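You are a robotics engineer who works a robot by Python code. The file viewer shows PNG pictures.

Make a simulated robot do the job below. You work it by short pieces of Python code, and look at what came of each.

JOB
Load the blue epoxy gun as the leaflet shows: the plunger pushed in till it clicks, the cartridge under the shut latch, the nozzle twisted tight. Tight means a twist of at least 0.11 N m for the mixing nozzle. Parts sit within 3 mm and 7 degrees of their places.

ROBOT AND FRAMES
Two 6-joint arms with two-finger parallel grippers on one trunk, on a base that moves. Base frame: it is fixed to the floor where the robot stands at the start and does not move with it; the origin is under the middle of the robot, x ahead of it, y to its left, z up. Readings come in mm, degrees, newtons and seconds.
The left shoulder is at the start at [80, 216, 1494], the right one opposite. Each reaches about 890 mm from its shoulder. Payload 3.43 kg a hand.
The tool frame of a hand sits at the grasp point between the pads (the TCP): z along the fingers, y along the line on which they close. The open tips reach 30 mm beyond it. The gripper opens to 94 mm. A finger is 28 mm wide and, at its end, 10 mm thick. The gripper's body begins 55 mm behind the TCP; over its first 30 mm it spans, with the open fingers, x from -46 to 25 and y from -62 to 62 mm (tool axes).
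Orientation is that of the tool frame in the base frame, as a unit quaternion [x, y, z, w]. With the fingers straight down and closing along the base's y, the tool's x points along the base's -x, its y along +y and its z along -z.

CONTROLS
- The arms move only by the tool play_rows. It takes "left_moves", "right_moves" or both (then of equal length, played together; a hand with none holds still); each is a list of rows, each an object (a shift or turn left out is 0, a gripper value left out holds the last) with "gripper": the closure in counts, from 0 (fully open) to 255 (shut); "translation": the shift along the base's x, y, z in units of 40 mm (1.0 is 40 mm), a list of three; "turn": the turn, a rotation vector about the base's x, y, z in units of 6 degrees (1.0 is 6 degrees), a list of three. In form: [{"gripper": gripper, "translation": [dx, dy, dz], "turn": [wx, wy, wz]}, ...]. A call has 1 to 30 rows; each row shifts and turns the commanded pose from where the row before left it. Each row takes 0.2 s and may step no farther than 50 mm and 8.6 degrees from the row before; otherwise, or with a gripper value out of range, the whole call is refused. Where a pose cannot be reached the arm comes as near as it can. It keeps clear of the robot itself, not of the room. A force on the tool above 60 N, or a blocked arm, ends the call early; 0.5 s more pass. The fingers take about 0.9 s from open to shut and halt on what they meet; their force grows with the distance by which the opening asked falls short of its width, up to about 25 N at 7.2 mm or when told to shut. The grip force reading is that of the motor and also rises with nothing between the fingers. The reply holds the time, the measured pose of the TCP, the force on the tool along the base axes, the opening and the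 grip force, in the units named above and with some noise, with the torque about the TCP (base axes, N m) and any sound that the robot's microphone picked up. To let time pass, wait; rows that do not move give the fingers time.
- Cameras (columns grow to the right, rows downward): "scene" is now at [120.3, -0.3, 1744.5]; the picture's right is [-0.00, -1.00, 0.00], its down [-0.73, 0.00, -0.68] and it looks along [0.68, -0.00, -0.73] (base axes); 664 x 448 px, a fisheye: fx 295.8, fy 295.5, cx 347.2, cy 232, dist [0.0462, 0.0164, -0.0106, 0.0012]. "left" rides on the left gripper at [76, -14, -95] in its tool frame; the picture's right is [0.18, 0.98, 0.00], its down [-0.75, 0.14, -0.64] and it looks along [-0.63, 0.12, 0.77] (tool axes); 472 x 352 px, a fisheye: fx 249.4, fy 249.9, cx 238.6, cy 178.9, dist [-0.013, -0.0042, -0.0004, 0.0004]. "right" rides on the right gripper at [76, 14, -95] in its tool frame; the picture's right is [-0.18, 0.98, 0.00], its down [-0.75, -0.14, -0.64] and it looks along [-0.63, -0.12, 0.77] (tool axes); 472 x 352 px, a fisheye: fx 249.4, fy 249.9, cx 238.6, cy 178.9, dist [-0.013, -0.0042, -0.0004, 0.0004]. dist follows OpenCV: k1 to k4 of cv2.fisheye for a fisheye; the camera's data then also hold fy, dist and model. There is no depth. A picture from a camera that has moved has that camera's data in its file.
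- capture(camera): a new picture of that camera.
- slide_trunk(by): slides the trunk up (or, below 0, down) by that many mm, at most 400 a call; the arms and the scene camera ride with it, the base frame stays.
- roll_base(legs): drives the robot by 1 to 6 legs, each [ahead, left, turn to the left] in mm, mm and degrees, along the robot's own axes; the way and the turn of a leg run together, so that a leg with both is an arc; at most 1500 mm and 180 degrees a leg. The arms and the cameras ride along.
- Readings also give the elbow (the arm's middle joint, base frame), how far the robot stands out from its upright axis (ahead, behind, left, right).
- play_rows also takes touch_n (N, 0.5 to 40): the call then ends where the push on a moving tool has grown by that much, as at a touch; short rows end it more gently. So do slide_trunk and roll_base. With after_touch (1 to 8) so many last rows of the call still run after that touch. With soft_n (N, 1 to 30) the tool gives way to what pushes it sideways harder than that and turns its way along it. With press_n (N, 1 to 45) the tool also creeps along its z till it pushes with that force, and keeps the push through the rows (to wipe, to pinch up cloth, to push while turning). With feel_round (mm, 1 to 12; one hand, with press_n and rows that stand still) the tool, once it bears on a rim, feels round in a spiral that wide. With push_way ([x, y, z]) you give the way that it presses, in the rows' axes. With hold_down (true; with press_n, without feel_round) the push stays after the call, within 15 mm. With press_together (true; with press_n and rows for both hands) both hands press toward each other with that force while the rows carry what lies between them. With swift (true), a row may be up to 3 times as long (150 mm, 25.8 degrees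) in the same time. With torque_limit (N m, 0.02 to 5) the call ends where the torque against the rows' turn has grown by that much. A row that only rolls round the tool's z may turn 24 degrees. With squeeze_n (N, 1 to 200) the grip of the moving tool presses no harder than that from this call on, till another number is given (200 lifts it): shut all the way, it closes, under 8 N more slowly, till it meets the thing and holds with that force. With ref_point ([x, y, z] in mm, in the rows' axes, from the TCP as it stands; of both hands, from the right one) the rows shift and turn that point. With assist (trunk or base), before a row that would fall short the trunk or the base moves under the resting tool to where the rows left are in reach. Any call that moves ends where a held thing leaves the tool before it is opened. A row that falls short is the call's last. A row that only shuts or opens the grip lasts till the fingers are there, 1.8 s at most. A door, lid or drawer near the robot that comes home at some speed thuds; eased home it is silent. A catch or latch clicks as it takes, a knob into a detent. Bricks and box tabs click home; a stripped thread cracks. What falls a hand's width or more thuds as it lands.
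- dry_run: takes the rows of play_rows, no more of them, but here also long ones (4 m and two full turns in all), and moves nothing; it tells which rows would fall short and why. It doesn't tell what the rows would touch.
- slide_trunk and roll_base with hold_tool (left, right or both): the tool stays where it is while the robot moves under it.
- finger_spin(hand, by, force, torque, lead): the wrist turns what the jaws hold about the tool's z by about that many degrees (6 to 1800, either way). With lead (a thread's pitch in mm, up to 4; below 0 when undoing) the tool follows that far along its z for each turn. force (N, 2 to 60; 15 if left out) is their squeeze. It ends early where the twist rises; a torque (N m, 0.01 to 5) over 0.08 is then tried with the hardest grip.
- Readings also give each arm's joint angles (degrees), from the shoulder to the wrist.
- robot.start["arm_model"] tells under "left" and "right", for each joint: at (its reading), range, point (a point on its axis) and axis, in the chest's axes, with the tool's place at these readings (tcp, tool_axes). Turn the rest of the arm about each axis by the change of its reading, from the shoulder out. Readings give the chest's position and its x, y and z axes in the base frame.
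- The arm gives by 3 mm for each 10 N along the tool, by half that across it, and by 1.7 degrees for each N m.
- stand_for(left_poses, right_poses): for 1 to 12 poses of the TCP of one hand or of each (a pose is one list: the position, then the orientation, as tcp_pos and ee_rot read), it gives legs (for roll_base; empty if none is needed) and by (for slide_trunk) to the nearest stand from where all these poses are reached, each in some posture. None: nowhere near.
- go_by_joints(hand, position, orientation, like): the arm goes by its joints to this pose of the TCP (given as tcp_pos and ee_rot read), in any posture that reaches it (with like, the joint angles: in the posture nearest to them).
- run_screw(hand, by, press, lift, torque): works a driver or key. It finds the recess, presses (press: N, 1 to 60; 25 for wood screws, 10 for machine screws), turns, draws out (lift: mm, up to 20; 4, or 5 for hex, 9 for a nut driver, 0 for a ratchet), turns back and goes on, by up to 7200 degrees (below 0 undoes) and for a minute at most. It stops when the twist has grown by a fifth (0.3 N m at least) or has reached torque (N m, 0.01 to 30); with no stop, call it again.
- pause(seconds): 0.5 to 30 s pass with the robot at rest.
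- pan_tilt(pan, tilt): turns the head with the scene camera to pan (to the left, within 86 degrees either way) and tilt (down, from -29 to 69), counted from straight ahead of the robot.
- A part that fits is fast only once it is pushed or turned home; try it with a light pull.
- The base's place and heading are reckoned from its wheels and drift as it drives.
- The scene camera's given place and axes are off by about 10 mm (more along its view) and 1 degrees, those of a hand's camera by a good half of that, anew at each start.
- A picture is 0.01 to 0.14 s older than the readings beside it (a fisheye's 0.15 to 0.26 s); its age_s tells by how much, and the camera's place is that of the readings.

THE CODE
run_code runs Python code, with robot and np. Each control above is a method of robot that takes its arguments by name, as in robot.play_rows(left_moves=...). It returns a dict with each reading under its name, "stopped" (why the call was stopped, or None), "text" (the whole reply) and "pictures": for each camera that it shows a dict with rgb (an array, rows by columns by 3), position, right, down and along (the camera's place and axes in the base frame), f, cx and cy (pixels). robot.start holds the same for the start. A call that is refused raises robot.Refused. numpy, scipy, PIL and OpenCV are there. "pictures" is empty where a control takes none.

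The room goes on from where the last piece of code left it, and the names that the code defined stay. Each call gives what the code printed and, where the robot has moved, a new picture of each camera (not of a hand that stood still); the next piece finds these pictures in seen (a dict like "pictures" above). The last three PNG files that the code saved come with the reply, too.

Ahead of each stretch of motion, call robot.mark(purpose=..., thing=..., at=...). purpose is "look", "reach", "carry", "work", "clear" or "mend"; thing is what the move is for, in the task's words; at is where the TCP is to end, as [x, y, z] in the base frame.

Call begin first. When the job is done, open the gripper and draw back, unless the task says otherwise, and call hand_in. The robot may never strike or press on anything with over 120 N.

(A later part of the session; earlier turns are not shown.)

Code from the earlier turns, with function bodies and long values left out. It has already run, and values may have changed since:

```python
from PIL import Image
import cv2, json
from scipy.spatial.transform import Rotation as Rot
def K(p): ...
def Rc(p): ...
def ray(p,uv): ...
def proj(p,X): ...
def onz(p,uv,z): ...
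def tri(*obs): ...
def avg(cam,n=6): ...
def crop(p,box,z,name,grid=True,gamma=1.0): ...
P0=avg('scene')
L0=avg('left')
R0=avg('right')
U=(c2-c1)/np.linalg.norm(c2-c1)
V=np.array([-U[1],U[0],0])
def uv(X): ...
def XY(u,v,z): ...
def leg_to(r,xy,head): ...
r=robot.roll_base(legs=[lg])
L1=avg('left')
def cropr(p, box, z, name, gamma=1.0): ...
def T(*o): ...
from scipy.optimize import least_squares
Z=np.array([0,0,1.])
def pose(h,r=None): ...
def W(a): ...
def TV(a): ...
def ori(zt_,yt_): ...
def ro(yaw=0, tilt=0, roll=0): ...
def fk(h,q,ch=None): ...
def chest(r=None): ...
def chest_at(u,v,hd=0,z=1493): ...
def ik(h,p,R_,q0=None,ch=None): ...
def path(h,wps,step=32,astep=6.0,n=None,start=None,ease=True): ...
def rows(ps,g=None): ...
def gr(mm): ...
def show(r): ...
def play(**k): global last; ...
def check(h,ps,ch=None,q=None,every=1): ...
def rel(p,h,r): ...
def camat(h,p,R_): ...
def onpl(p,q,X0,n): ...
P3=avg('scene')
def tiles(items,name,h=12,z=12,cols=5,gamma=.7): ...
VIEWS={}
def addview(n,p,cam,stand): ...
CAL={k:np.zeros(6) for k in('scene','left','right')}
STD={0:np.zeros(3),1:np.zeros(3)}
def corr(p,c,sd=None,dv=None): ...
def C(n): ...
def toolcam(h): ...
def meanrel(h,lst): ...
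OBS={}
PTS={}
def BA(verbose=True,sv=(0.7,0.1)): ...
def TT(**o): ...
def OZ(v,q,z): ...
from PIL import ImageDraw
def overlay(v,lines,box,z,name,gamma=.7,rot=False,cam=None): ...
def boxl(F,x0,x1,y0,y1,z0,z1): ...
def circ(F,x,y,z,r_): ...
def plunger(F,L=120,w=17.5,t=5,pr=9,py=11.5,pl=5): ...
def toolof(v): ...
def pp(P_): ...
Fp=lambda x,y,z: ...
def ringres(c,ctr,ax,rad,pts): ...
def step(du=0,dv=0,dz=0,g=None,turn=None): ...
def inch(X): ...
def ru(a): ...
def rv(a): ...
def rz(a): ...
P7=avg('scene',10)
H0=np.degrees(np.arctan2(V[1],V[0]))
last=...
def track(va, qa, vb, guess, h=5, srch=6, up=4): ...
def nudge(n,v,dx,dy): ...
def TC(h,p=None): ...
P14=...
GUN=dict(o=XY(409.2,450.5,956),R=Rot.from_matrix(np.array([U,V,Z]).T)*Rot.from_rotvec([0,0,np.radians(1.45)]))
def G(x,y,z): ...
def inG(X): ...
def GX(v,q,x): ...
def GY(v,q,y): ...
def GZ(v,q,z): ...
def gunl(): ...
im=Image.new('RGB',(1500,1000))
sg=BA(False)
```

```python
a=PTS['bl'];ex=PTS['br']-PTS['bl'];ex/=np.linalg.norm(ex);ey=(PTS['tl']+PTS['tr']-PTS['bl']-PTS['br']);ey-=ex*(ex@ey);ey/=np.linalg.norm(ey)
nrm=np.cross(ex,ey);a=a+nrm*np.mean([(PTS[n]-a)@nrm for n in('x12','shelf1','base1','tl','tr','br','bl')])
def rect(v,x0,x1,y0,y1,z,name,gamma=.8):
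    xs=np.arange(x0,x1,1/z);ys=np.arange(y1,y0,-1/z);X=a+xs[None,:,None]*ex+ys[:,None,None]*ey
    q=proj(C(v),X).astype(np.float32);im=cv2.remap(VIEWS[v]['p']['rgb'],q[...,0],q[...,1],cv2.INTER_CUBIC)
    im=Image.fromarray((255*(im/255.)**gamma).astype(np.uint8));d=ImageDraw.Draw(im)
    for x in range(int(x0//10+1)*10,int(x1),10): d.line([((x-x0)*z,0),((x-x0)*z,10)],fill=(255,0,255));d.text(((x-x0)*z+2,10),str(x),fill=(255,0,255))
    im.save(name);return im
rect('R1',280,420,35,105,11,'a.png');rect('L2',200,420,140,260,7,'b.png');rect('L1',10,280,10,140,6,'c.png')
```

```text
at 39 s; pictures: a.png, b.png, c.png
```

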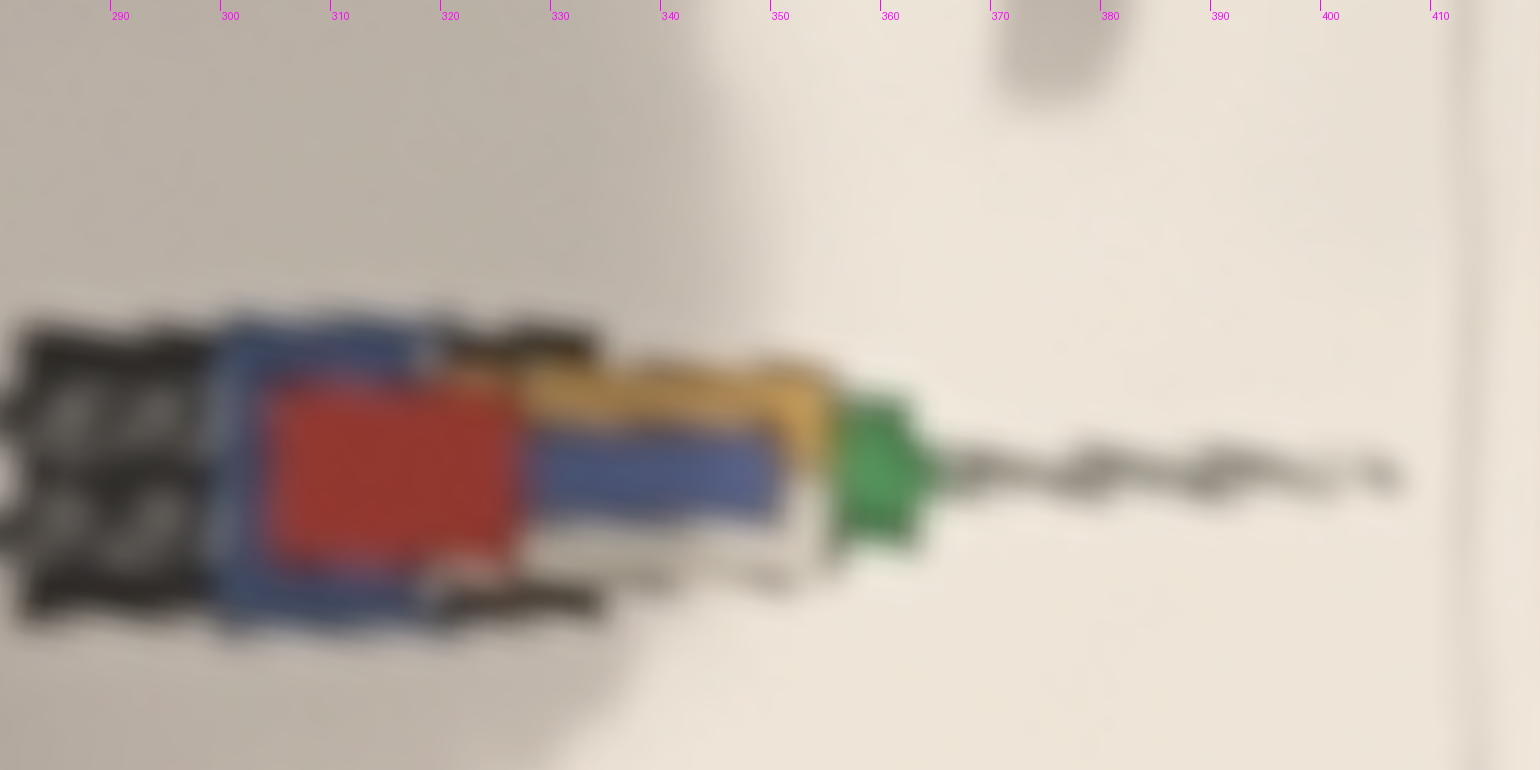

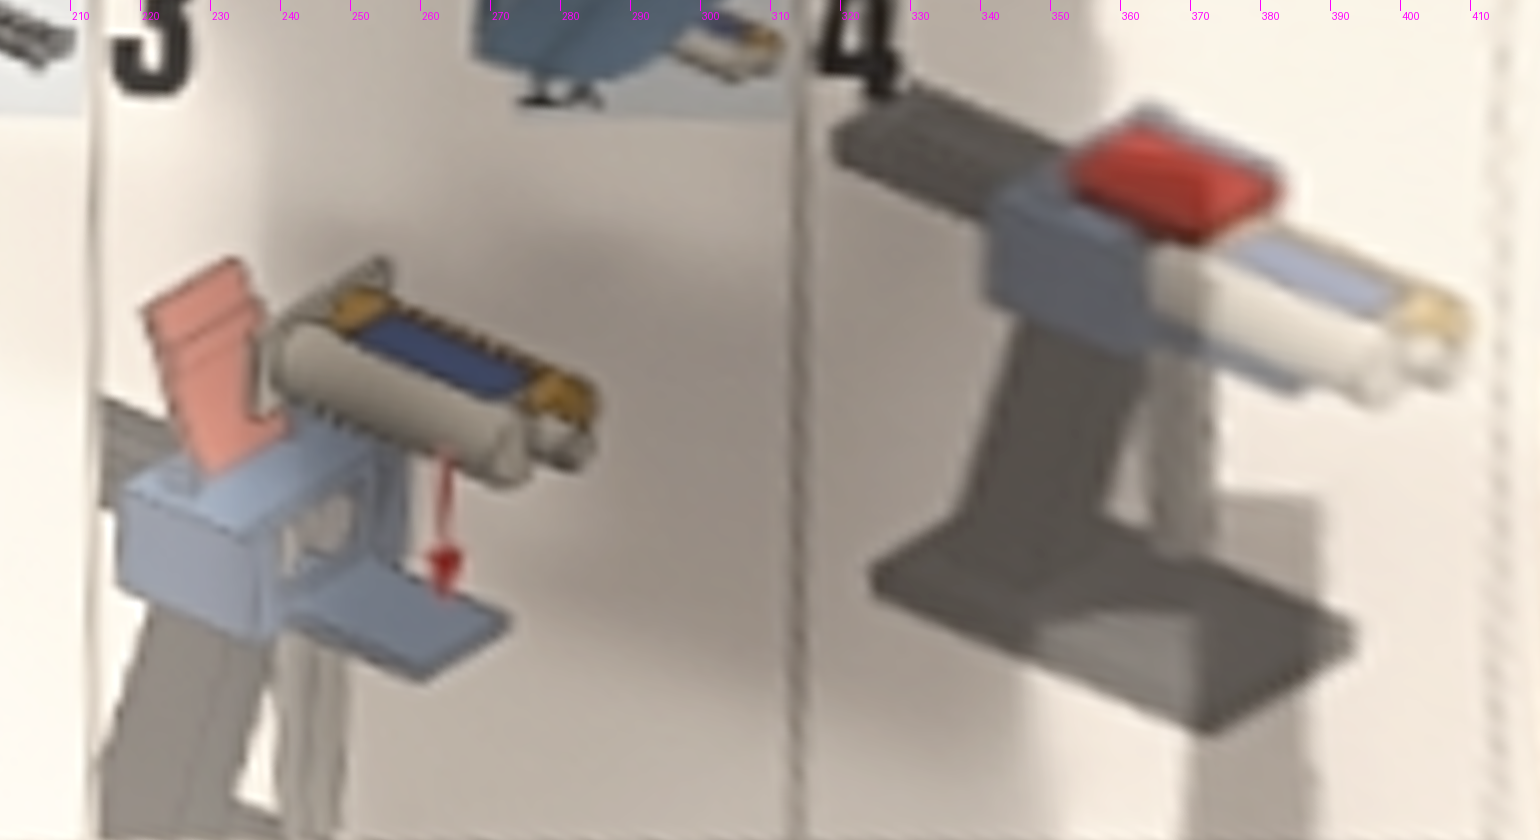

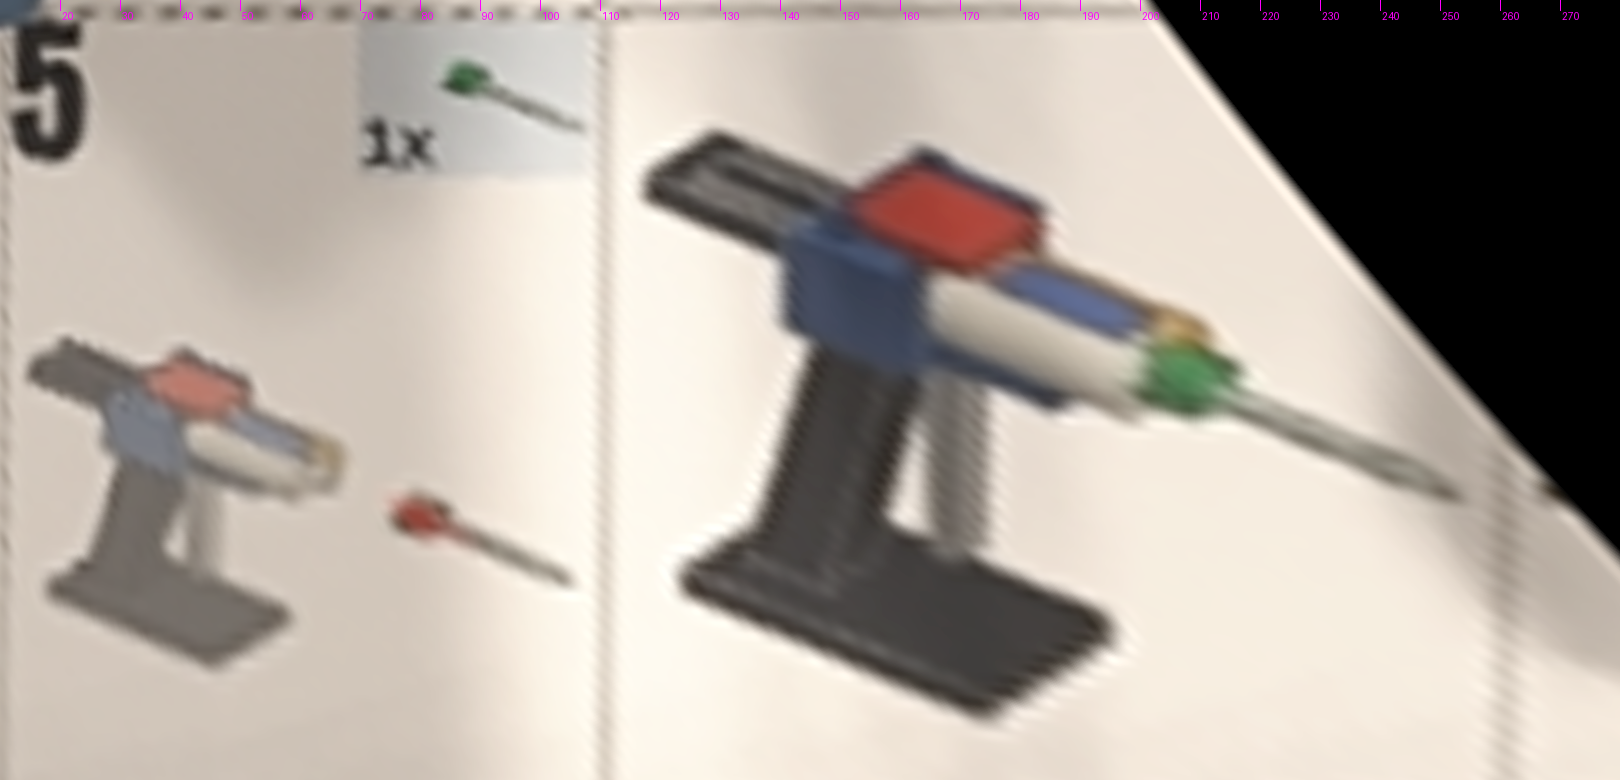

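```python
LF=[PTS[n] for n in('bl','br','tr','tl')]
gx=np.linspace(0,1,43)[:,None,None];gy=np.linspace(0,1,31)[None,:,None]
LEAF=((LF[0]*(1-gx)+LF[1]*gx)*(1-gy)+(LF[3]*(1-gx)+LF[2]*gx)*gy).reshape(-1,3)
def segd(P_,a_,b_):
    t=np.clip((P_-a_)@(b_-a_)/((b_-a_)@(b_-a_)),0,1);return np.linalg.norm(P_-a_-t[:,None]*(b_-a_),axis=1).min()
def clear(h,q,ch=None):
    tp,Rt,pts=fk(h,q,ch)
    fore=min(segd(LEAF,pts[3],pts[4]),segd(LEAF,pts[4],pts[5]),segd(LEAF,pts[3],pts[5]))
    Lt=Rt.inv().apply(LEAF-tp)
    def bd(lo,hi): return np.linalg.norm(np.maximum(0,np.maximum(np.array(lo)-Lt,Lt-np.array(hi))),axis=1).min()
    hand=min(bd([-50,-65,-170],[30,65,-55]),bd([25,-35,-135],[100,35,-75]),bd([-14,-62,-55],[14,62,30]))
    return round(fore),round(hand)
def GR(yaw=0,tilt=0,roll=0): return rz(1.45)*ro(yaw,tilt,roll)
def tip(P_,R_,d=30): return P_-R_.apply([0,0,d]),R_
CT=XY(109,124,823)
POSES=[('left','hold35',*tip(G(-24,0,-1),GR(-90,35))),('left','hold25',*tip(G(-28,0,2),GR(-90,25))),('left','latch',*tip(G(12,0,28),GR(-90,10))),
('right','ins0',G(95,0,22),GR(90,0)),('right','ins1',G(26,0,22),GR(90,0)),('right','push',*tip(G(9,0,-4),GR(90,25))),
('right','cart55',*tip(CT+W([-8*.806,8*.592,42]),ro(53.7,60))),('right','cartin',*tip(G(42,0,-8),GR(90,30)))]
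Q0={'left':[0,35,0,60,30,-90,-80],'right':[0,35,0,60,10,-90,-80]}
for st in[(390,-185,0,1493),(390,-185,0,1455),(370,-185,-4,1455)]:
    print(st);ch=chest_at(*st)
    for h,n,p_,R_ in POSES:
        q,e=ik(h,p_,R_,Q0[h],ch);pts=fk(h,q,ch)[2];print('  ',h,n,q,round(e),clear(h,q,ch),uv(pts[3]),uv(pts[5]))
```

```text
(390, -185, 0, 1493)
   left hold35 [ -7.8  36.9   0.   45.7  35.3 -78.6 -86.7] 0 (152, 70) [ 208.1  139.4 1225.4] [ 250.4  446.5 1147.5]
   left hold25 [-11.   37.1   0.   49.5  24.6 -81.7 -80.1] 0 (141, 70) [ 221.7  138.3 1226.5] [ 281.9  447.3 1171. ]
   left latch [-20.4  43.1   0.   46.6   9.3 -86.  -68.5] 0 (134, 69) [ 269.9  152.2 1254. ] [ 380.3  449.8 1215.4]
   right ins0 [-10.3  37.7   0.   50.6   0.  -88.3 -81.1] 0 (100, 68) [ 560.7  141.6 1229.3] [ 504.2  452.8 1183. ]
   right ins1 [-17.   41.7   0.   43.3   0.  -85.  -74.4] 0 (108, 69) [ 526.9  151.7 1247.5] [ 435.2  451.1 1183. ]
   right push [ -9.   38.1   0.   46.7  25.  -82.1 -85.4] 0 (90, 69) [ 566.2  144.2 1230.8] [ 517.5  453.2 1165. ]
   right cart55 [-71.5   6.5   0.   61.2 -60.5 -17.7  68.4] 0 (238, 154) [ 531.8  -80.5 1137.4] [266.6   8.3 982.5]
   right cartin [ -3.8  37.7   0.   44.9  30.3 -82.4 -91.7] 0 (82, 68) [ 589.1  145.  1229.2] [ 568.6  454.5 1151.5]
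(390, -185, 0, 1455)
   left hold35 [ -7.8  35.2   0.   55.6  34.6 -85.3 -81.9] 0 (145, 70) [ 207.   131.5 1180.3] [ 250.4  446.5 1147.5]
   left hold25 [-11.   36.1   0.   58.1  24.4 -88.6 -76.9] 0 (132, 70) [ 220.9  133.8 1184.3] [ 281.9  447.3 1171. ]
   left latch [-20.4  42.6   0.   54.4   9.3 -93.2 -67.4] 0 (117, 69) [ 269.1  150.1 1213.3] [ 380.4  449.8 1215.4]
   right ins0 [-10.3  37.    0.   58.7   0.  -95.7 -81.1] 0 (83, 68) [ 561.3  138.4 1188.2] [ 504.2  452.8 1183. ]
   right ins1 [-17.   40.4   0.   52.7   0.  -93.  -74.4] 0 (89, 69) [ 528.6  146.  1203.1] [ 435.2  451.1 1183. ]
   right push [ -9.   36.8   0.   55.9  24.8 -89.3 -82. ] 0 (72, 69) [ 567.2  138.2 1187.1] [ 517.5  453.2 1165. ]
   right cart55 [-71.5   3.4   0.   72.5 -42.9 -22.8  49.7] 0 (238, 154) [ 550.1  -86.7 1095.7] [266.6   8.3 982.5]
   right cartin [ -3.8  36.    0.   54.8  30.  -89.6 -87.6] 0 (63, 68) [ 589.6  137.1 1183.9] [ 568.6  454.5 1151.5]
(370, -185, -4, 1455)
   left hold35 [ -5.5  32.4   0.   60.3  34.4 -86.  -79.4] 0 (146, 70) [ 197.7  131.9 1169.1] [ 250.4  446.5 1147.5]
   left hold25 [ -8.7  33.6   0.   62.4  24.2 -89.6 -74.6] 0 (132, 70) [ 211.5  135.5 1174. ] [ 281.9  447.3 1171. ]
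   left latch [-18.2  40.6   0.   58.1   9.2 -94.6 -65.3] 0 (114, 69) [ 259.9  153.9 1204. ] [ 380.4  449.8 1215.4]
   right ins0 [-12.6  39.9   0.   53.6   0.  -93.4 -82.9] 0 (88, 68) [ 551.8  137.2 1200.9] [ 504.1  452.8 1183. ]
   right ins1 [-19.2  43.1   0.   47.7   0.  -90.8 -76.2] 0 (95, 69) [ 518.6  144.2 1215.7] [ 435.2  451.1 1183. ]
   right push [-11.3  39.9   0.   50.3  24.9 -87.7 -84.6] 0 (78, 69) [ 557.6  138.1 1200.9] [ 517.5  453.2 1165. ]
   right cart55 [-72.3   1.9   0.   74.2 -37.4 -21.1  43. ] 0 (238, 154) [ 544.9 -102.3 1094.3] [266.6   8.3 982.5]
   right cartin [ -6.2  39.6   0.   48.4  30.  -87.9 -90.3] 0 (70, 68) [ 580.7  138.7 1199.5] [ 568.6  454.5 1151.5]
at 39 s; pictures: none, as the robot has not moved
```

```python
print([OZ('P0',q,0) for q in[(316,398),(324,394)]],[OZ('P1',q,0) for q in[(264,389),(274,389)]])
print([OZ('P8',q,0) for q in[(441,388),(450,392)]])
cp,cR=chest()
for v in('P1',):
    r_=r;cp_,cR_=chest(r_)
    print([ (cR_.T@(onz(C(v),q,150)-cp_))[:2] for q in[(280,446),(295,434),(320,430),(345,429),(380,432),(400,443)]])
crop(P3,(190,330,540,448),4,'a.png',gamma=.6)
overlay('R7',[([chest(r)[0]+chest(r)[1]@[rr*np.cos(t),rr*np.sin(t),150-1493] for t in np.linspace(0,2*np.pi,40)],(255,255,0)) for rr in(250,300,350)],(340,0,472,200),6,'b.png')
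```

```text
[array([38.8, 50.1,  0. ]), array([89.5, 52.6,  0. ])] [array([34.4, 42.8,  0. ]), array([93.1, 48.3,  0. ])]
[array([1061.3,   60.9,    0. ]), array([1113.5,   32.2,    0. ])]
[array([159.8, 298.7]), array([224.6, 227.3]), array([248.8, 104.3]), array([254.1, -18.8]), array([ 233. , -190.9]), array([ 170.5, -286.3])]
at 39 s; pictures: a.png, b.png
```

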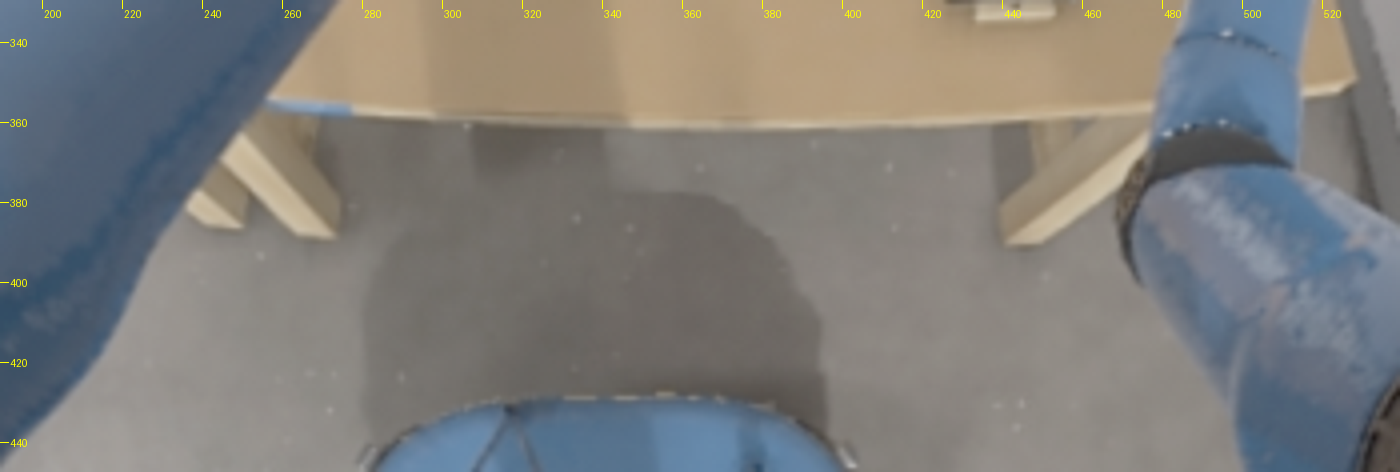

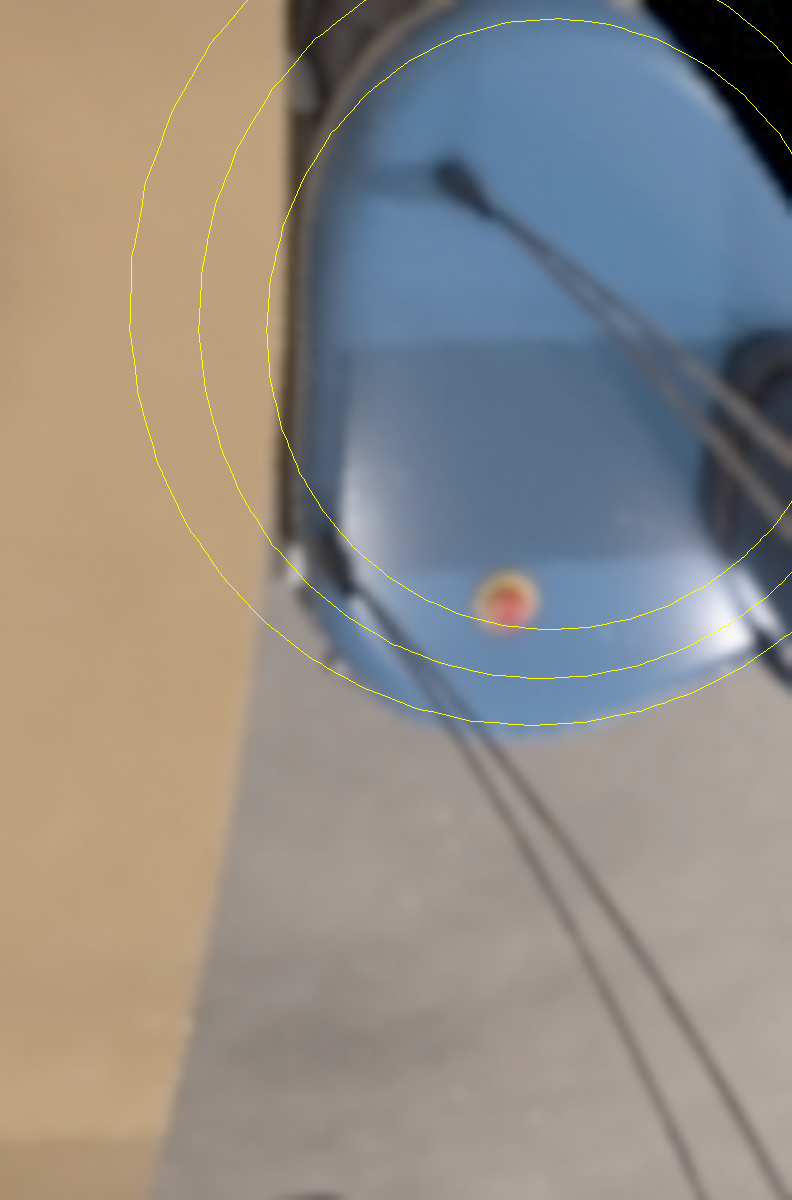

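```python
ch=chest_at(425,-190,1.5)
for h,n,p_,R_ in POSES:
    q,e=ik(h,p_,R_,Q0[h],ch);print('  ',h,n,q,round(e),clear(h,q,ch))
lg=leg_to(last,XY(423,-187,0),H0+1.5);print(lg)
robot.mark(purpose='carry',thing='plunger',at=pose('right')[0].tolist())
last=robot.roll_base(legs=[lg],hold_tool='both');show(last);print(last['robot x, y, heading'],uv(last['chest position']),last['stands out'])
L15=avg('left');R15=avg('right');P15=avg('scene')
for n,p,c in(('R15',R15,'right'),('L15',L15,'left'),('P15',P15,'scene')): addview(n,p,c,3)
STD[3]=np.zeros(3)
```

```text
left hold35 [ -5.9  38.9   0.   41.9  35.5 -79.2 -90.5] 0 (148, 70)
   left hold25 [ -9.   38.5   0.   47.   24.9 -82.2 -83.7] 0 (137, 70)
   left latch [-18.5  43.    0.   46.8   9.5 -86.7 -71.8] 0 (132, 69)
   right ins0 [-12.   39.3   0.   47.7   0.  -87.  -77.9] 0 (103, 68)
   right ins1 [-18.6  45.    0.   37.1   0.  -82.1 -71.4] 0 (115, 69)
   right push [-10.7  39.6   0.   43.9  25.  -79.6 -82.9] 0 (93, 69)
   right cart55 [-71.6  12.6   0.   53.  -67.7 -18.1  76.7] 0 (238, 154)
   right cartin [ -5.6  38.4   0.   43.6  30.3 -80.2 -89.1] 0 (83, 68)
[28.7008754641809, 51.15693241102007, -7.257519036201838]
t 41.4 stopped None
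left [ 295.7  369.4 1149.5] z [0.193, 0.245, -0.95] y [-0.788, 0.616, -0.001] F [ 0.4 -0.8 -0.7] T [0.014, -0.018, 0.02] open 93.6 grip 0.1 q [-8.7, 21.8, 0.0, 108.0, 10.1, -113.8, -25.6]
right [ 738.5  443.1 1041.3] z [-0.0, 0.0, -1.0] y [0.002, -1.0, 0.0] F [ 0.1  0.9 -0.7] T [-0.04, -0.014, -0.01] open 35.1 grip 25.2 q [12.5, 34.3, 0.0, 68.1, 0.0, -102.3, -100.8]
[388.2, -305.1, 27.9] [ 421.7 -186.5 1493.3] [669.0, 406.0, 363.0, 439.0]
at 41 s; pictures: scene
```

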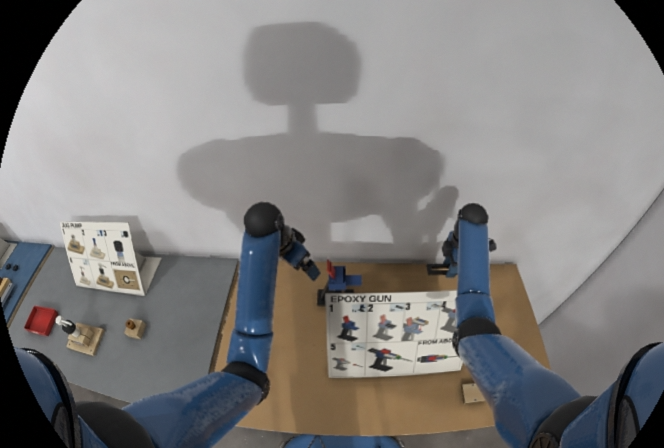

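```python
for n in OBS:
    for va,vb in(('L14','L15'),('R14','R15')):
        if va in OBS[n]:
            q,sc=track(va,OBS[n][va],vb,tuple(proj(C(vb),PTS[n])),h=6,srch=5)
            print(n,vb,np.array(q)-proj(C(vb),PTS[n]),round(sc,2))
            if sc>.9: OBS[n][vb]=q
OBS['gus']={'R14':(306,81)};q,sc=track('R14',(306,81),'R15',(306,81),h=8,srch=8);print(q,sc)
del OBS['gus']
REF=3;sg=BA(False);print({k:np.round(v,2).tolist() for k,v in STD.items()})
GM={'g_rnt':(-45.5,-34.6,17.8),'g_rnb':(-45.2,-34.6,-18.1),'g_fnb':(8.5,-34.6,-17.9),'g_fft':(8.4,34.6,18),'g_sf':(59,19.8,-12.4),'g_snb':(58.8,-19.5,-15.8),'g_slotn':(2,-29,18),'g_slotf':(2,29,17.2)}
def fitgun():
    A=np.array([GM[n] for n in GM]);B=np.array([PTS[n] for n in GM])
    f=lambda x:(Rot.from_rotvec([0,0,x[3]]).apply(A)+x[:3]-B).ravel()
    o=least_squares(f,np.r_[GUN['o'],GUN['R'].as_rotvec()[2]]);GUN['o']=o.x[:3];GUN['R']=Rot.from_rotvec([0,0,o.x[3]])
    print('gun',uv(GUN['o']),round(np.degrees(o.x[3]-np.arctan2(U[1],U[0])),2),np.abs(o.fun).max())
fitgun()
def GR(yaw=0,tilt=0,roll=0): return GUN['R']*Rot.from_matrix(np.array([U,V,Z]).T).inv()*ro(yaw,tilt,roll)
for P_,R_ in[(G(-110,-50,105),GR(-55,28)),(G(-95,-45,100),GR(-60,25)),(G(-80,-45,120),GR(-50,22))]:
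    c=camat('left',P_,R_);q,e=ik('left',P_,R_);print(inG(c['position']),[proj(c,G(*x)) for x in[(0,0,0),(25,-17,0),(25,17,0),(90,-17,0),(-45,0,0)]],q,round(e),clear('left',q))
```

```text
tl L15 [1.  3.5] 0.92
gb_rn L15 [0.3 0.5] 0.99
gb_rf L15 [0.  0.2] 0.99
latch_f L15 [-0.2  0.5] 0.99
lb_br R15 [ 0.8 -2. ] 0.99
g_rnt L15 [0.2 1.2] 0.96
g_rnb L15 [-0.2  0.5] 0.99
g_fnb L15 [0.2 0.5] 0.99
g_fft L15 [-0.2  0.2] 0.96
g_sf L15 [0.2 0.2] 0.98
g_snb L15 [0.2 0.2] 0.98
g_slotn L15 [0.  0.2] 0.95
g_slotf L15 [-0.2  0.5] 0.93
(np.float64(307.75), np.float64(76.0)) 0.9736077189445496
{0: [-2.22, 9.86, 0.44], 1: [1.56, 1.67, -0.28], 2: [1.36, -0.63, -0.26], 3: [0.0, 0.0, 0.0]}
gun [411.  452.3 955.5] 1.36 0.2678954618087346
[-193.4 -125.2  154.5] [array([208.9, 124.7]), array([184.1, 126.5]), array([207.1, 138.5]), array([158.3, 144.8]), array([237.3, 108.2])] [ -4.4  18.1   0.   93.3  21.4 -92.7 -46.4] 0 (197, 44)
[-182.3 -111.2  155.3] [array([220.8, 130.2]), array([195. , 133.5]), array([219.9, 145.6]), array([169.8, 154.9]), array([249.2, 110.1])] [ -6.5  20.9   0.   89.   20.  -94.3 -49.6] 0 (183, 41)
[-152.1 -123.4  180.9] [array([215.4, 113.1]), array([188.3, 114.4]), array([210.3, 130.2]), array([155.8, 136.8]), array([248.9,  94.3])] [-10.3  21.7   0.   92.3  14.  -96.6 -36.3] 0 (181, 32)
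at 41 s; pictures: none, as the robot has not moved
```

```python
tl=G(-100,-42,95);Rl=GR(-62,26);tr=G(112,0,21)
psl=path('left',[(tl,Rl)],n=11);psr=path('right',[(G(190,0,36),GR(90,0)),(tr,GR(90,0))],n=11)
print([clear('left',ik('left',*x)[0]) for x in psl[::2]]);check('right',psr,every=20)
d=robot.dry_run(left_moves=rows(psl),right_moves=rows(psr));print(d['text'])
if 'every row' in d['text']:
    robot.mark(purpose='carry',thing='plunger',at=tr.tolist())
    play(left_moves=rows(psl),right_moves=rows(psr))
    L16=avg('left');R16=avg('right');P16=avg('scene')
    for n,p,c in(('R16',R16,'right'),('L16',L16,'left'),('P16',P16,'scene')): addview(n,p,c,3)
    crop(L16,(140,70,290,200),9,'a.png',gamma=.6);crop(R16,(150,110,330,235),7,'b.png',gamma=.55)
```

```text
[(231, 41), (226, 33), (217, 32), (207, 36), (196, 40), (187, 45)]
0 [ 738.5  443.1 1041.3] [  12.5   34.4    0.    67.9    0.  -102.2 -100.9] 0.0 elb [ 678.9  130.5 1215.2] wr [ 738.5  443.  1246.3]
11 [523.  455.  976.5] [ -9.6  37.6   0.   50.6   0.  -88.1 -80. ] 0.0 elb [ 585.4  145.  1228.9] wr [ 523.   454.9 1181.5]
every row is in reach
t 44.0 stopped None
left [ 314.5  407.7 1052.2] z [0.382, 0.216, -0.899] y [-0.493, 0.87, -0.001] F [ 0.1  0.  -1.1] T [-0.036, -0.005, -0.04] open 93.6 grip 0.2 q [-5.4, 21.3, 0.0, 87.3, 21.6, -93.3, -52.4]
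right [522.5 455.9 976.6] z [0.002, -0.003, -1.0] y [0.018, -1.0, 0.003] F [-0.5  0.1 -0.9] T [-0.0, 0.022, 0.0] open 35.1 grip 25.2 q [-9.7, 38.2, 0.0, 49.5, -0.1, -87.8, -79.6]
  >> left joints allow a turn about the tool's z of: [120.0, -220.0]
  >> right joints allow a turn about the tool's z of: [250.0, -90.0]
at 44 s; pictures: scene, right, left, a.png, b.png
```

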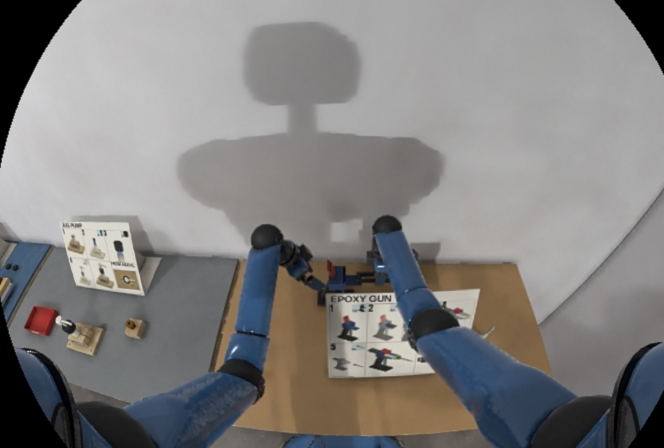

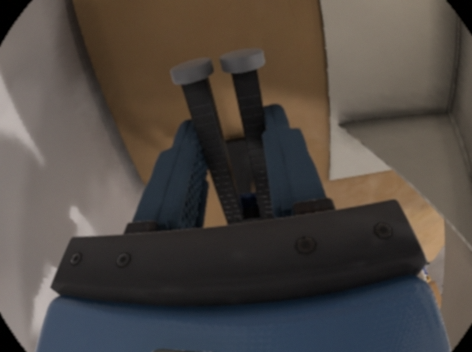

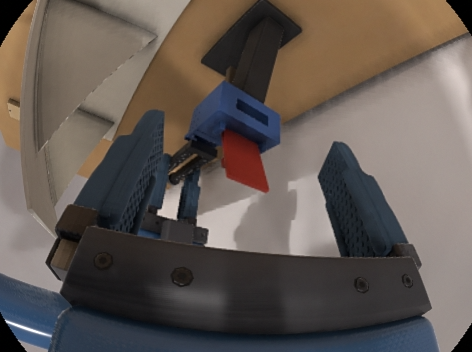

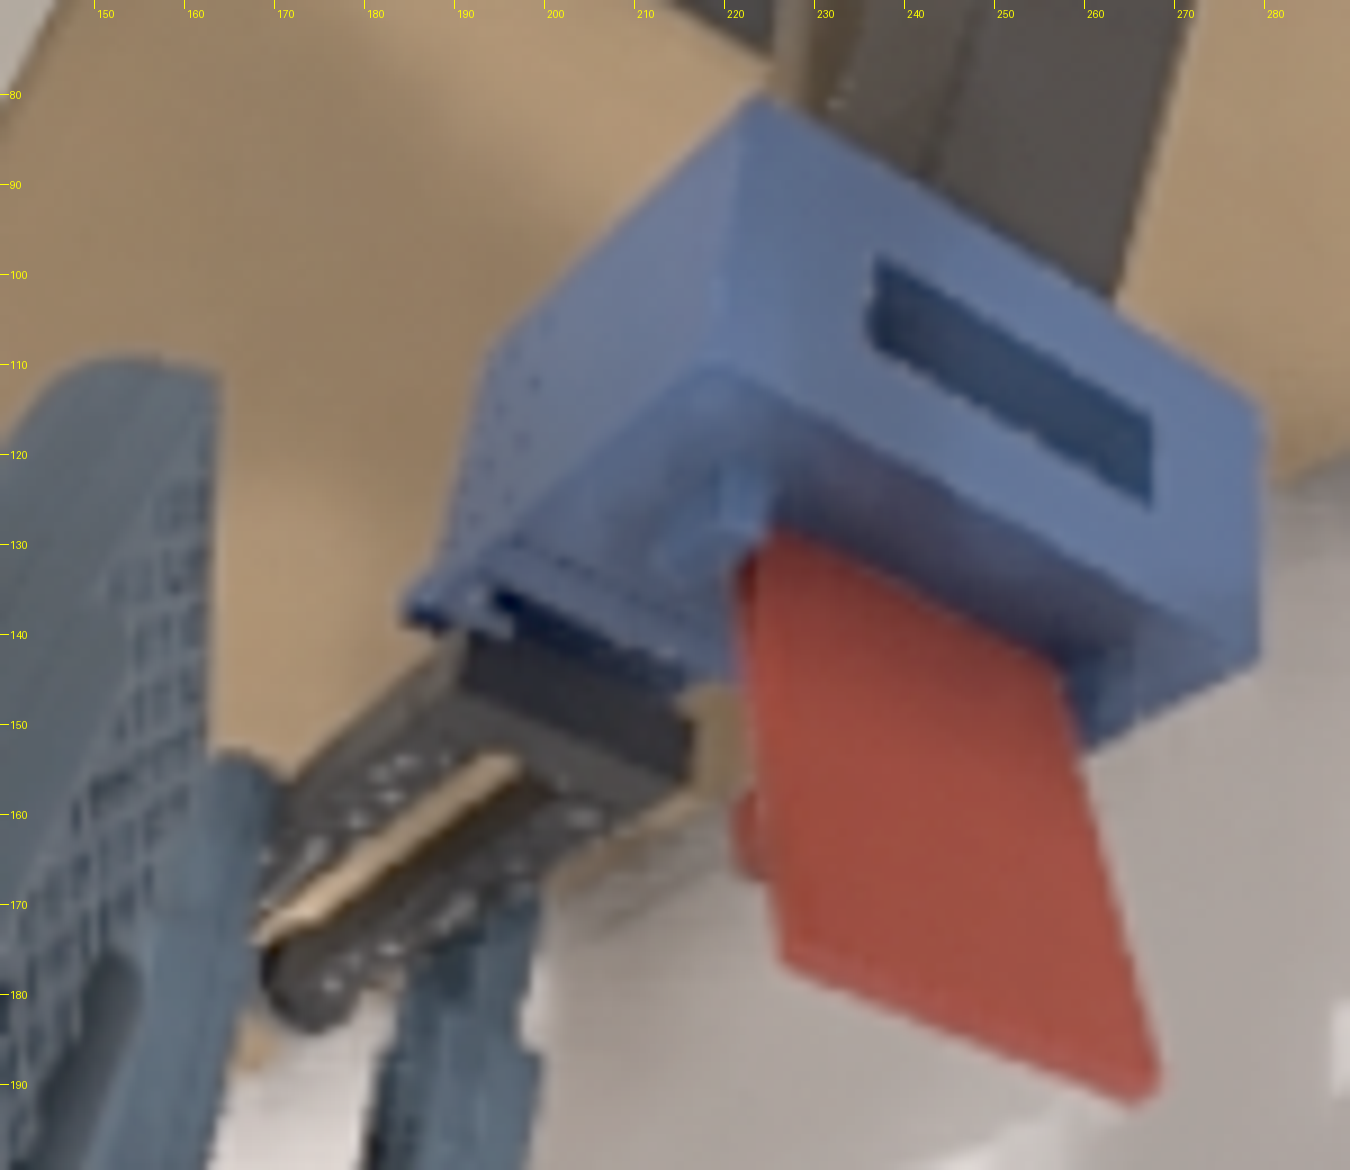

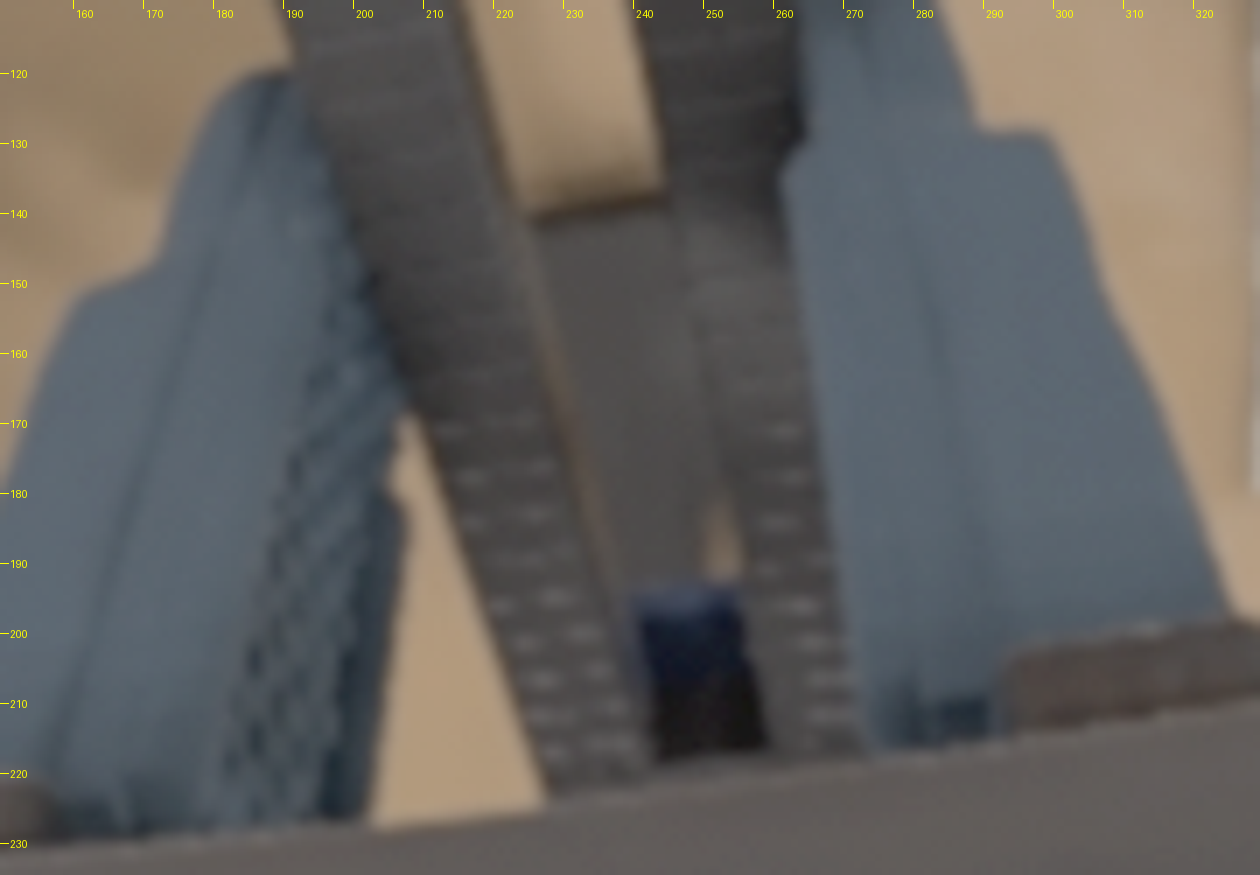

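```python
OBS['g_rnb']['L16']=(224,79.7);OBS['g_rnt']['L16']=(218.7,110);OBS['g_fnb']['L16']=(193.7,108.5);OBS['latch_f']['L16']=(265.7,192.8)
OBS['g_rfb']={'L16':(279.8,114.7),'L14':(249.4,101)};OBS['g_rft']={'L16':(279.6,143),'L14':(248.3,117.2)}
for n,a_,b_ in[('t_nb',(237.3,97.5),(229.8,78.5)),('t_nt',(235.7,107.5),(228.7,83.8)),('t_fb',(267.6,115.5),(243.2,97.8)),('t_ft',(267.8,126.5),(242.9,103.3))]: OBS[n]={'L16':a_,'L14':b_}
tiles([(L16,proj(C('L16'),PTS[n]),n) for n in('gb_rn','gb_rf','g_snb','g_slotn')],'b.png')
sg=BA(False);fitgun()
print({k:np.round(v,2).tolist() for k,v in CAL.items()},VIEWS['L16']['dv'])
print([GX('L16',OBS[n]['L16'],-45.3) for n in('t_nb','t_nt','t_fb','t_ft','g_rnb','g_rnt','g_rfb','g_rft')])
tp,Rt=toolof('R16');print('tool in gun',inG(tp),np.round(np.degrees((GR(90,0).inv()*Rt).as_rotvec()),2),inG(pose('right')[0]),np.degrees((GR(90,0).inv()*pose('right')[1]).as_rotvec()))
lead=[(190.5,146.3),(191.3,139.5),(216.3,157.2),(216.8,149.5)]
for x in(42,44,46): print(x,[GX('L16',q,x) for q in lead])
def inhand(tp,Rt,z0=21,pitch=0,y0=0): return lambda x,y,z: tp+Rt.apply([-67+x,y0-y,z0-z-np.radians(pitch)*(x-67)])
Fh=inhand(tp,Rt)
fing=[([tp+Rt.apply(q) for q in[(14,y,-10),(14,y,30),(-14,y,30),(-14,y,-10)]],(0,255,255)) for y in(-19.2,19.2)]
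overlay('L16',plunger(Fh,112.7,17.5,5,10,12,6)+fing+gunl(),(140,70,290,200),9,'a.png',.6)
```

```text
gun [411.1 452.4 954.6] 1.39 0.41277538873373487
{'scene': [-0.2, 4.35, -3.77, -0.51, 1.31, -0.08], 'left': [-5.74, -1.41, 5.8, 0.26, 0.13, -0.16], 'right': [4.02, 4.6, 4.51, -0.36, -0.61, 0.14]} [ 0.2 -0.1  0.7 -0.  -0.  -0. ]
[array([-45.3, -18.2,  -6.1]), array([-45.3, -18.6,   6.1]), array([-45.3,  18.3,  -6.4]), array([-45.3,  18.9,   6.5]), array([-45.3, -34.4, -17.9]), array([-45.3, -34.4,  18.1]), array([-45.3,  35.2, -17.5]), array([-45.3,  34.6,  17.3])]
tool in gun [113.1   1.8  21.7] [-0.1  0.2  0.3] [111.4   0.9  22. ] [-0.2  0.1  0.4]
42 [array([ 42. , -15.6,   4.7]), array([ 42. , -16.3,  -4. ]), array([42. , 19.3,  4.5]), array([42. , 18.5, -5.7])]
44 [array([ 44. , -14.8,   3.5]), array([ 44. , -15.5,  -5.4]), array([44. , 20.4,  3.2]), array([44. , 19.6, -7.1])]
46 [array([ 46. , -13.9,   2.2]), array([ 46. , -14.7,  -6.7]), array([46. , 21.6,  2. ]), array([46. , 20.7, -8.5])]
at 44 s; pictures: b.png, a.png
```

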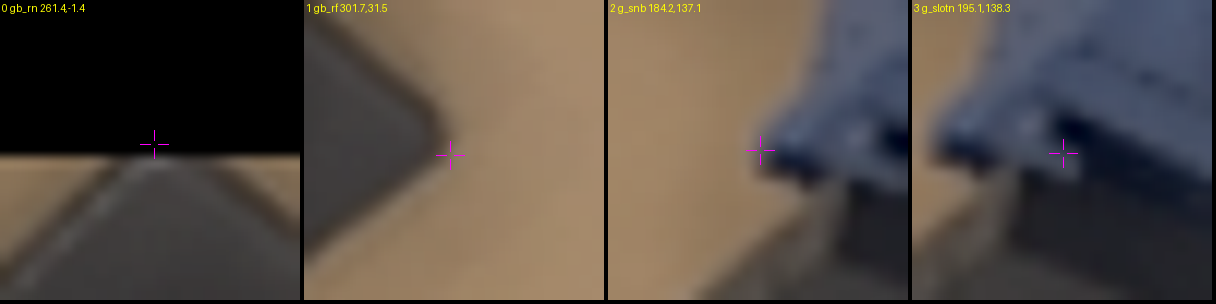

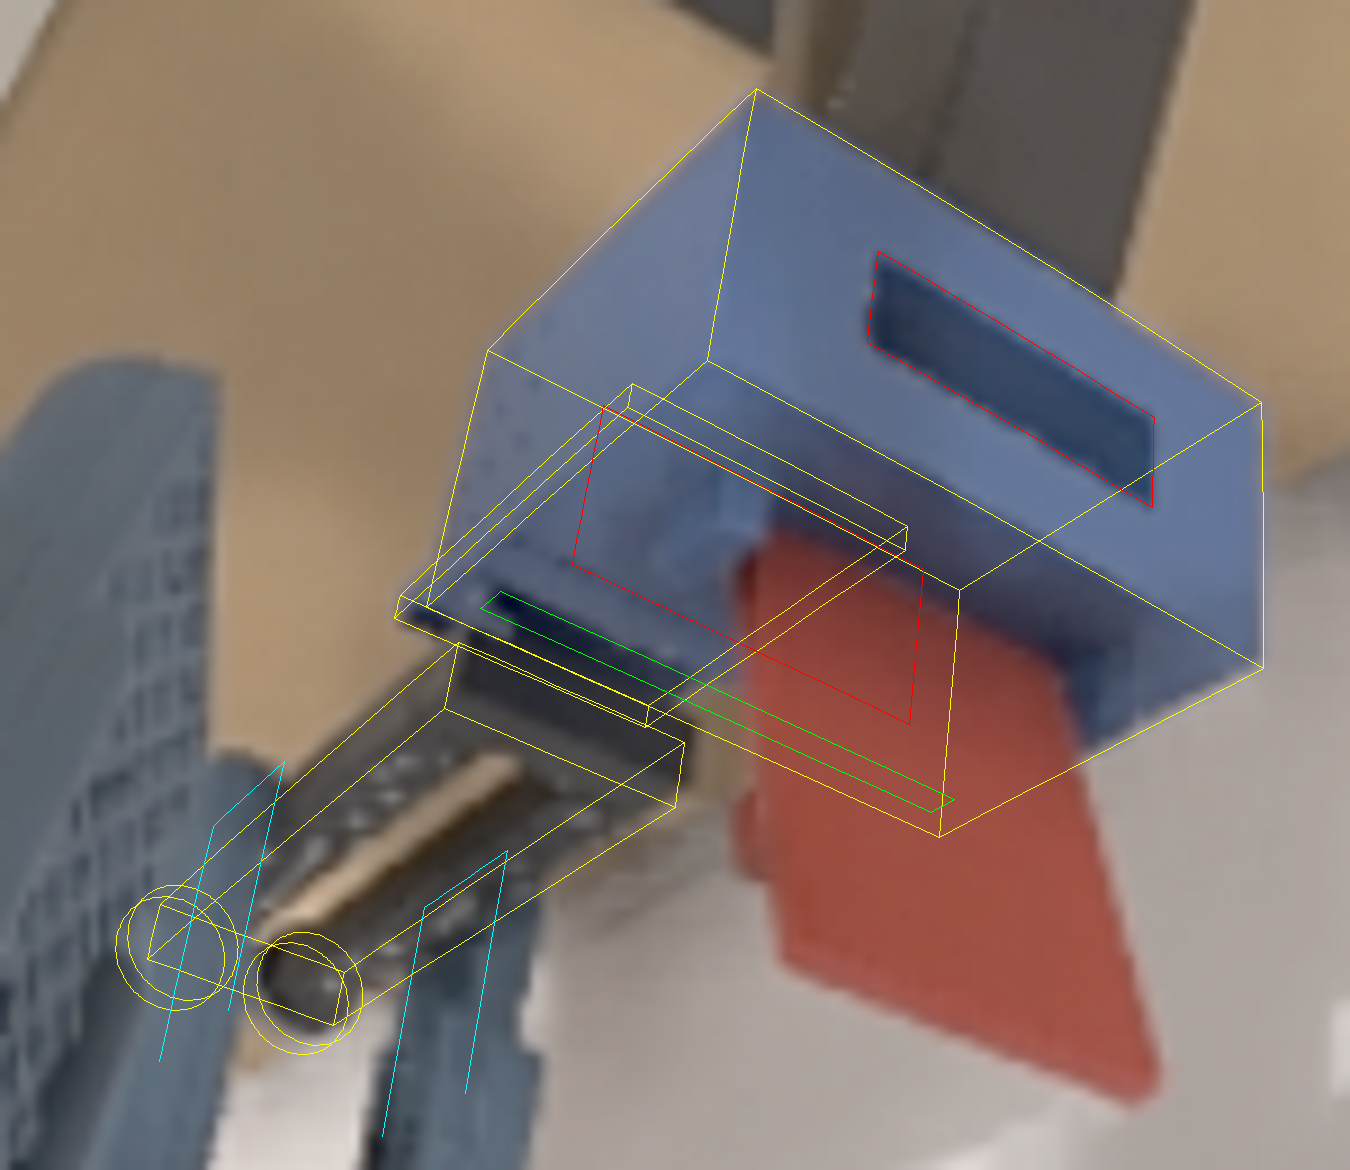

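```python
def lined(c,A,B,q):
    P_=proj(c,np.linspace(A,B,200));d=np.linalg.norm(P_-q,axis=1);i=int(np.clip(np.argmin(d),1,198));t=P_[i+1]-P_[i-1];n=np.array([t[1],-t[0]]);return (np.array(q)-P_[i])@n/np.linalg.norm(n)
def handcam(h,tp,Rt,rgb=None):
    t=TC(h);c=dict(t);M=Rt.as_matrix();c['position']=tp+M@t['position'];c['right'],c['down'],c['along']=(M@Rc(t)).T
    if rgb is not None: c['rgb']=rgb
    return c
crop(R16,(215,125,270,225),12,'a.png',gamma=.5)
tp0,Rt0=toolof('R16');cL=C('L16');tcR=TC('right')
def model(x):
    tp=tp0+GUN['R'].apply(x[:3]);Rt=Rot.from_rotvec(GUN['R'].apply(np.radians(x[3:6])))*Rt0
    Rp=Rot.from_rotvec(np.radians(x[9:12]))
    loc=lambda a,b,c: Rp.apply([a-67,-b,-c])+[x[6],x[7],21+x[8]]
    return tp,Rt,loc,(lambda a,b,c: tp+Rt.apply(loc(a,b,c)))
def f(x):
    tp,Rt,loc,F=model(x);cR=handcam('right',tp,Rt)
    e=[(proj(cL,F(0,y,z))-q)/.5 for (y,z),q in zip([(-17.4,5),(-17.4,-5),(17.4,5),(17.4,-5)],[(190.5,146.3),(191.3,139.3),(216.3,157.2),(216.9,150)])]
    e+=[(proj(cL,F(109.7,12,0))-(174.5,178.3))/.7]
    e+=[(proj(tcR,loc(109.7,y,0))-q)/.7 for y,q in[(12,(191.6,70.7)),(-12,(242.2,60.6))]]
    e+=[(proj(tcR,loc(11,y,z))-q)/.7 for y,z,q in[(6,5,(242.5,218.3)),(-6,5,(259.5,216.7)),(6,-5,(241.7,208.7))]]
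    e+=[[lined(cR,G(58.8,-20,-16),G(58.8,20,-16),(246,193.3))/.6,lined(cR,G(38.3,-31,-133),G(38.3,31,-133),(235,138.6))/.7,lined(cR,G(-88,-31.2,-129),G(38,-31.2,-129),(249.8,188))/.7]]
    e+=[x[:3]/2,x[3:6]/.25,x[6:9]/[2,.4,2],x[9:12]/[1,1.5,.4]]
    return np.concatenate([np.ravel(a) for a in e])
o=least_squares(f,np.zeros(12));print(np.round(o.x,2).tolist(),o.fun)
tp,Rt,loc,F=model(o.x);print('lead',inG(F(0,0,0)),'pist',inG(F(112.7,0,0)),'roll',inG(F(0,17,0))-inG(F(0,-17,0)),'tcp',inG(tp))
PL=loc;HP=(tp,Rt)
overlay('L16',plunger(F,112.7,17.5,5,10,12,6),(150,125,230,195),14,'b.png',.6)
```

```text
[-3.61, -1.35, -1.31, -4.35, -0.39, 2.88, -0.91, -0.86, 0.15, 2.32, -1.65, 1.5] [ -5.4   0.   -4.2  -1.4  -4.2  -1.9  -3.6  -2.4  -0.6  -1.7   1.    1.2
  -0.3   1.9  -4.4   2.1  -3.4   0.8  -3.9   0.7   4.1   3.   28.7  -1.8
  -0.7  -0.7 -17.4  -1.6  11.5  -0.5  -2.1   0.1   2.3  -1.1   3.7]
lead [41.8 -1.5  0.4] pist [154.5   0.4  -1.6] roll [-0.6 34.  -1.2] tcp [109.5   0.4  20.4]
at 44 s; pictures: a.png, b.png
```

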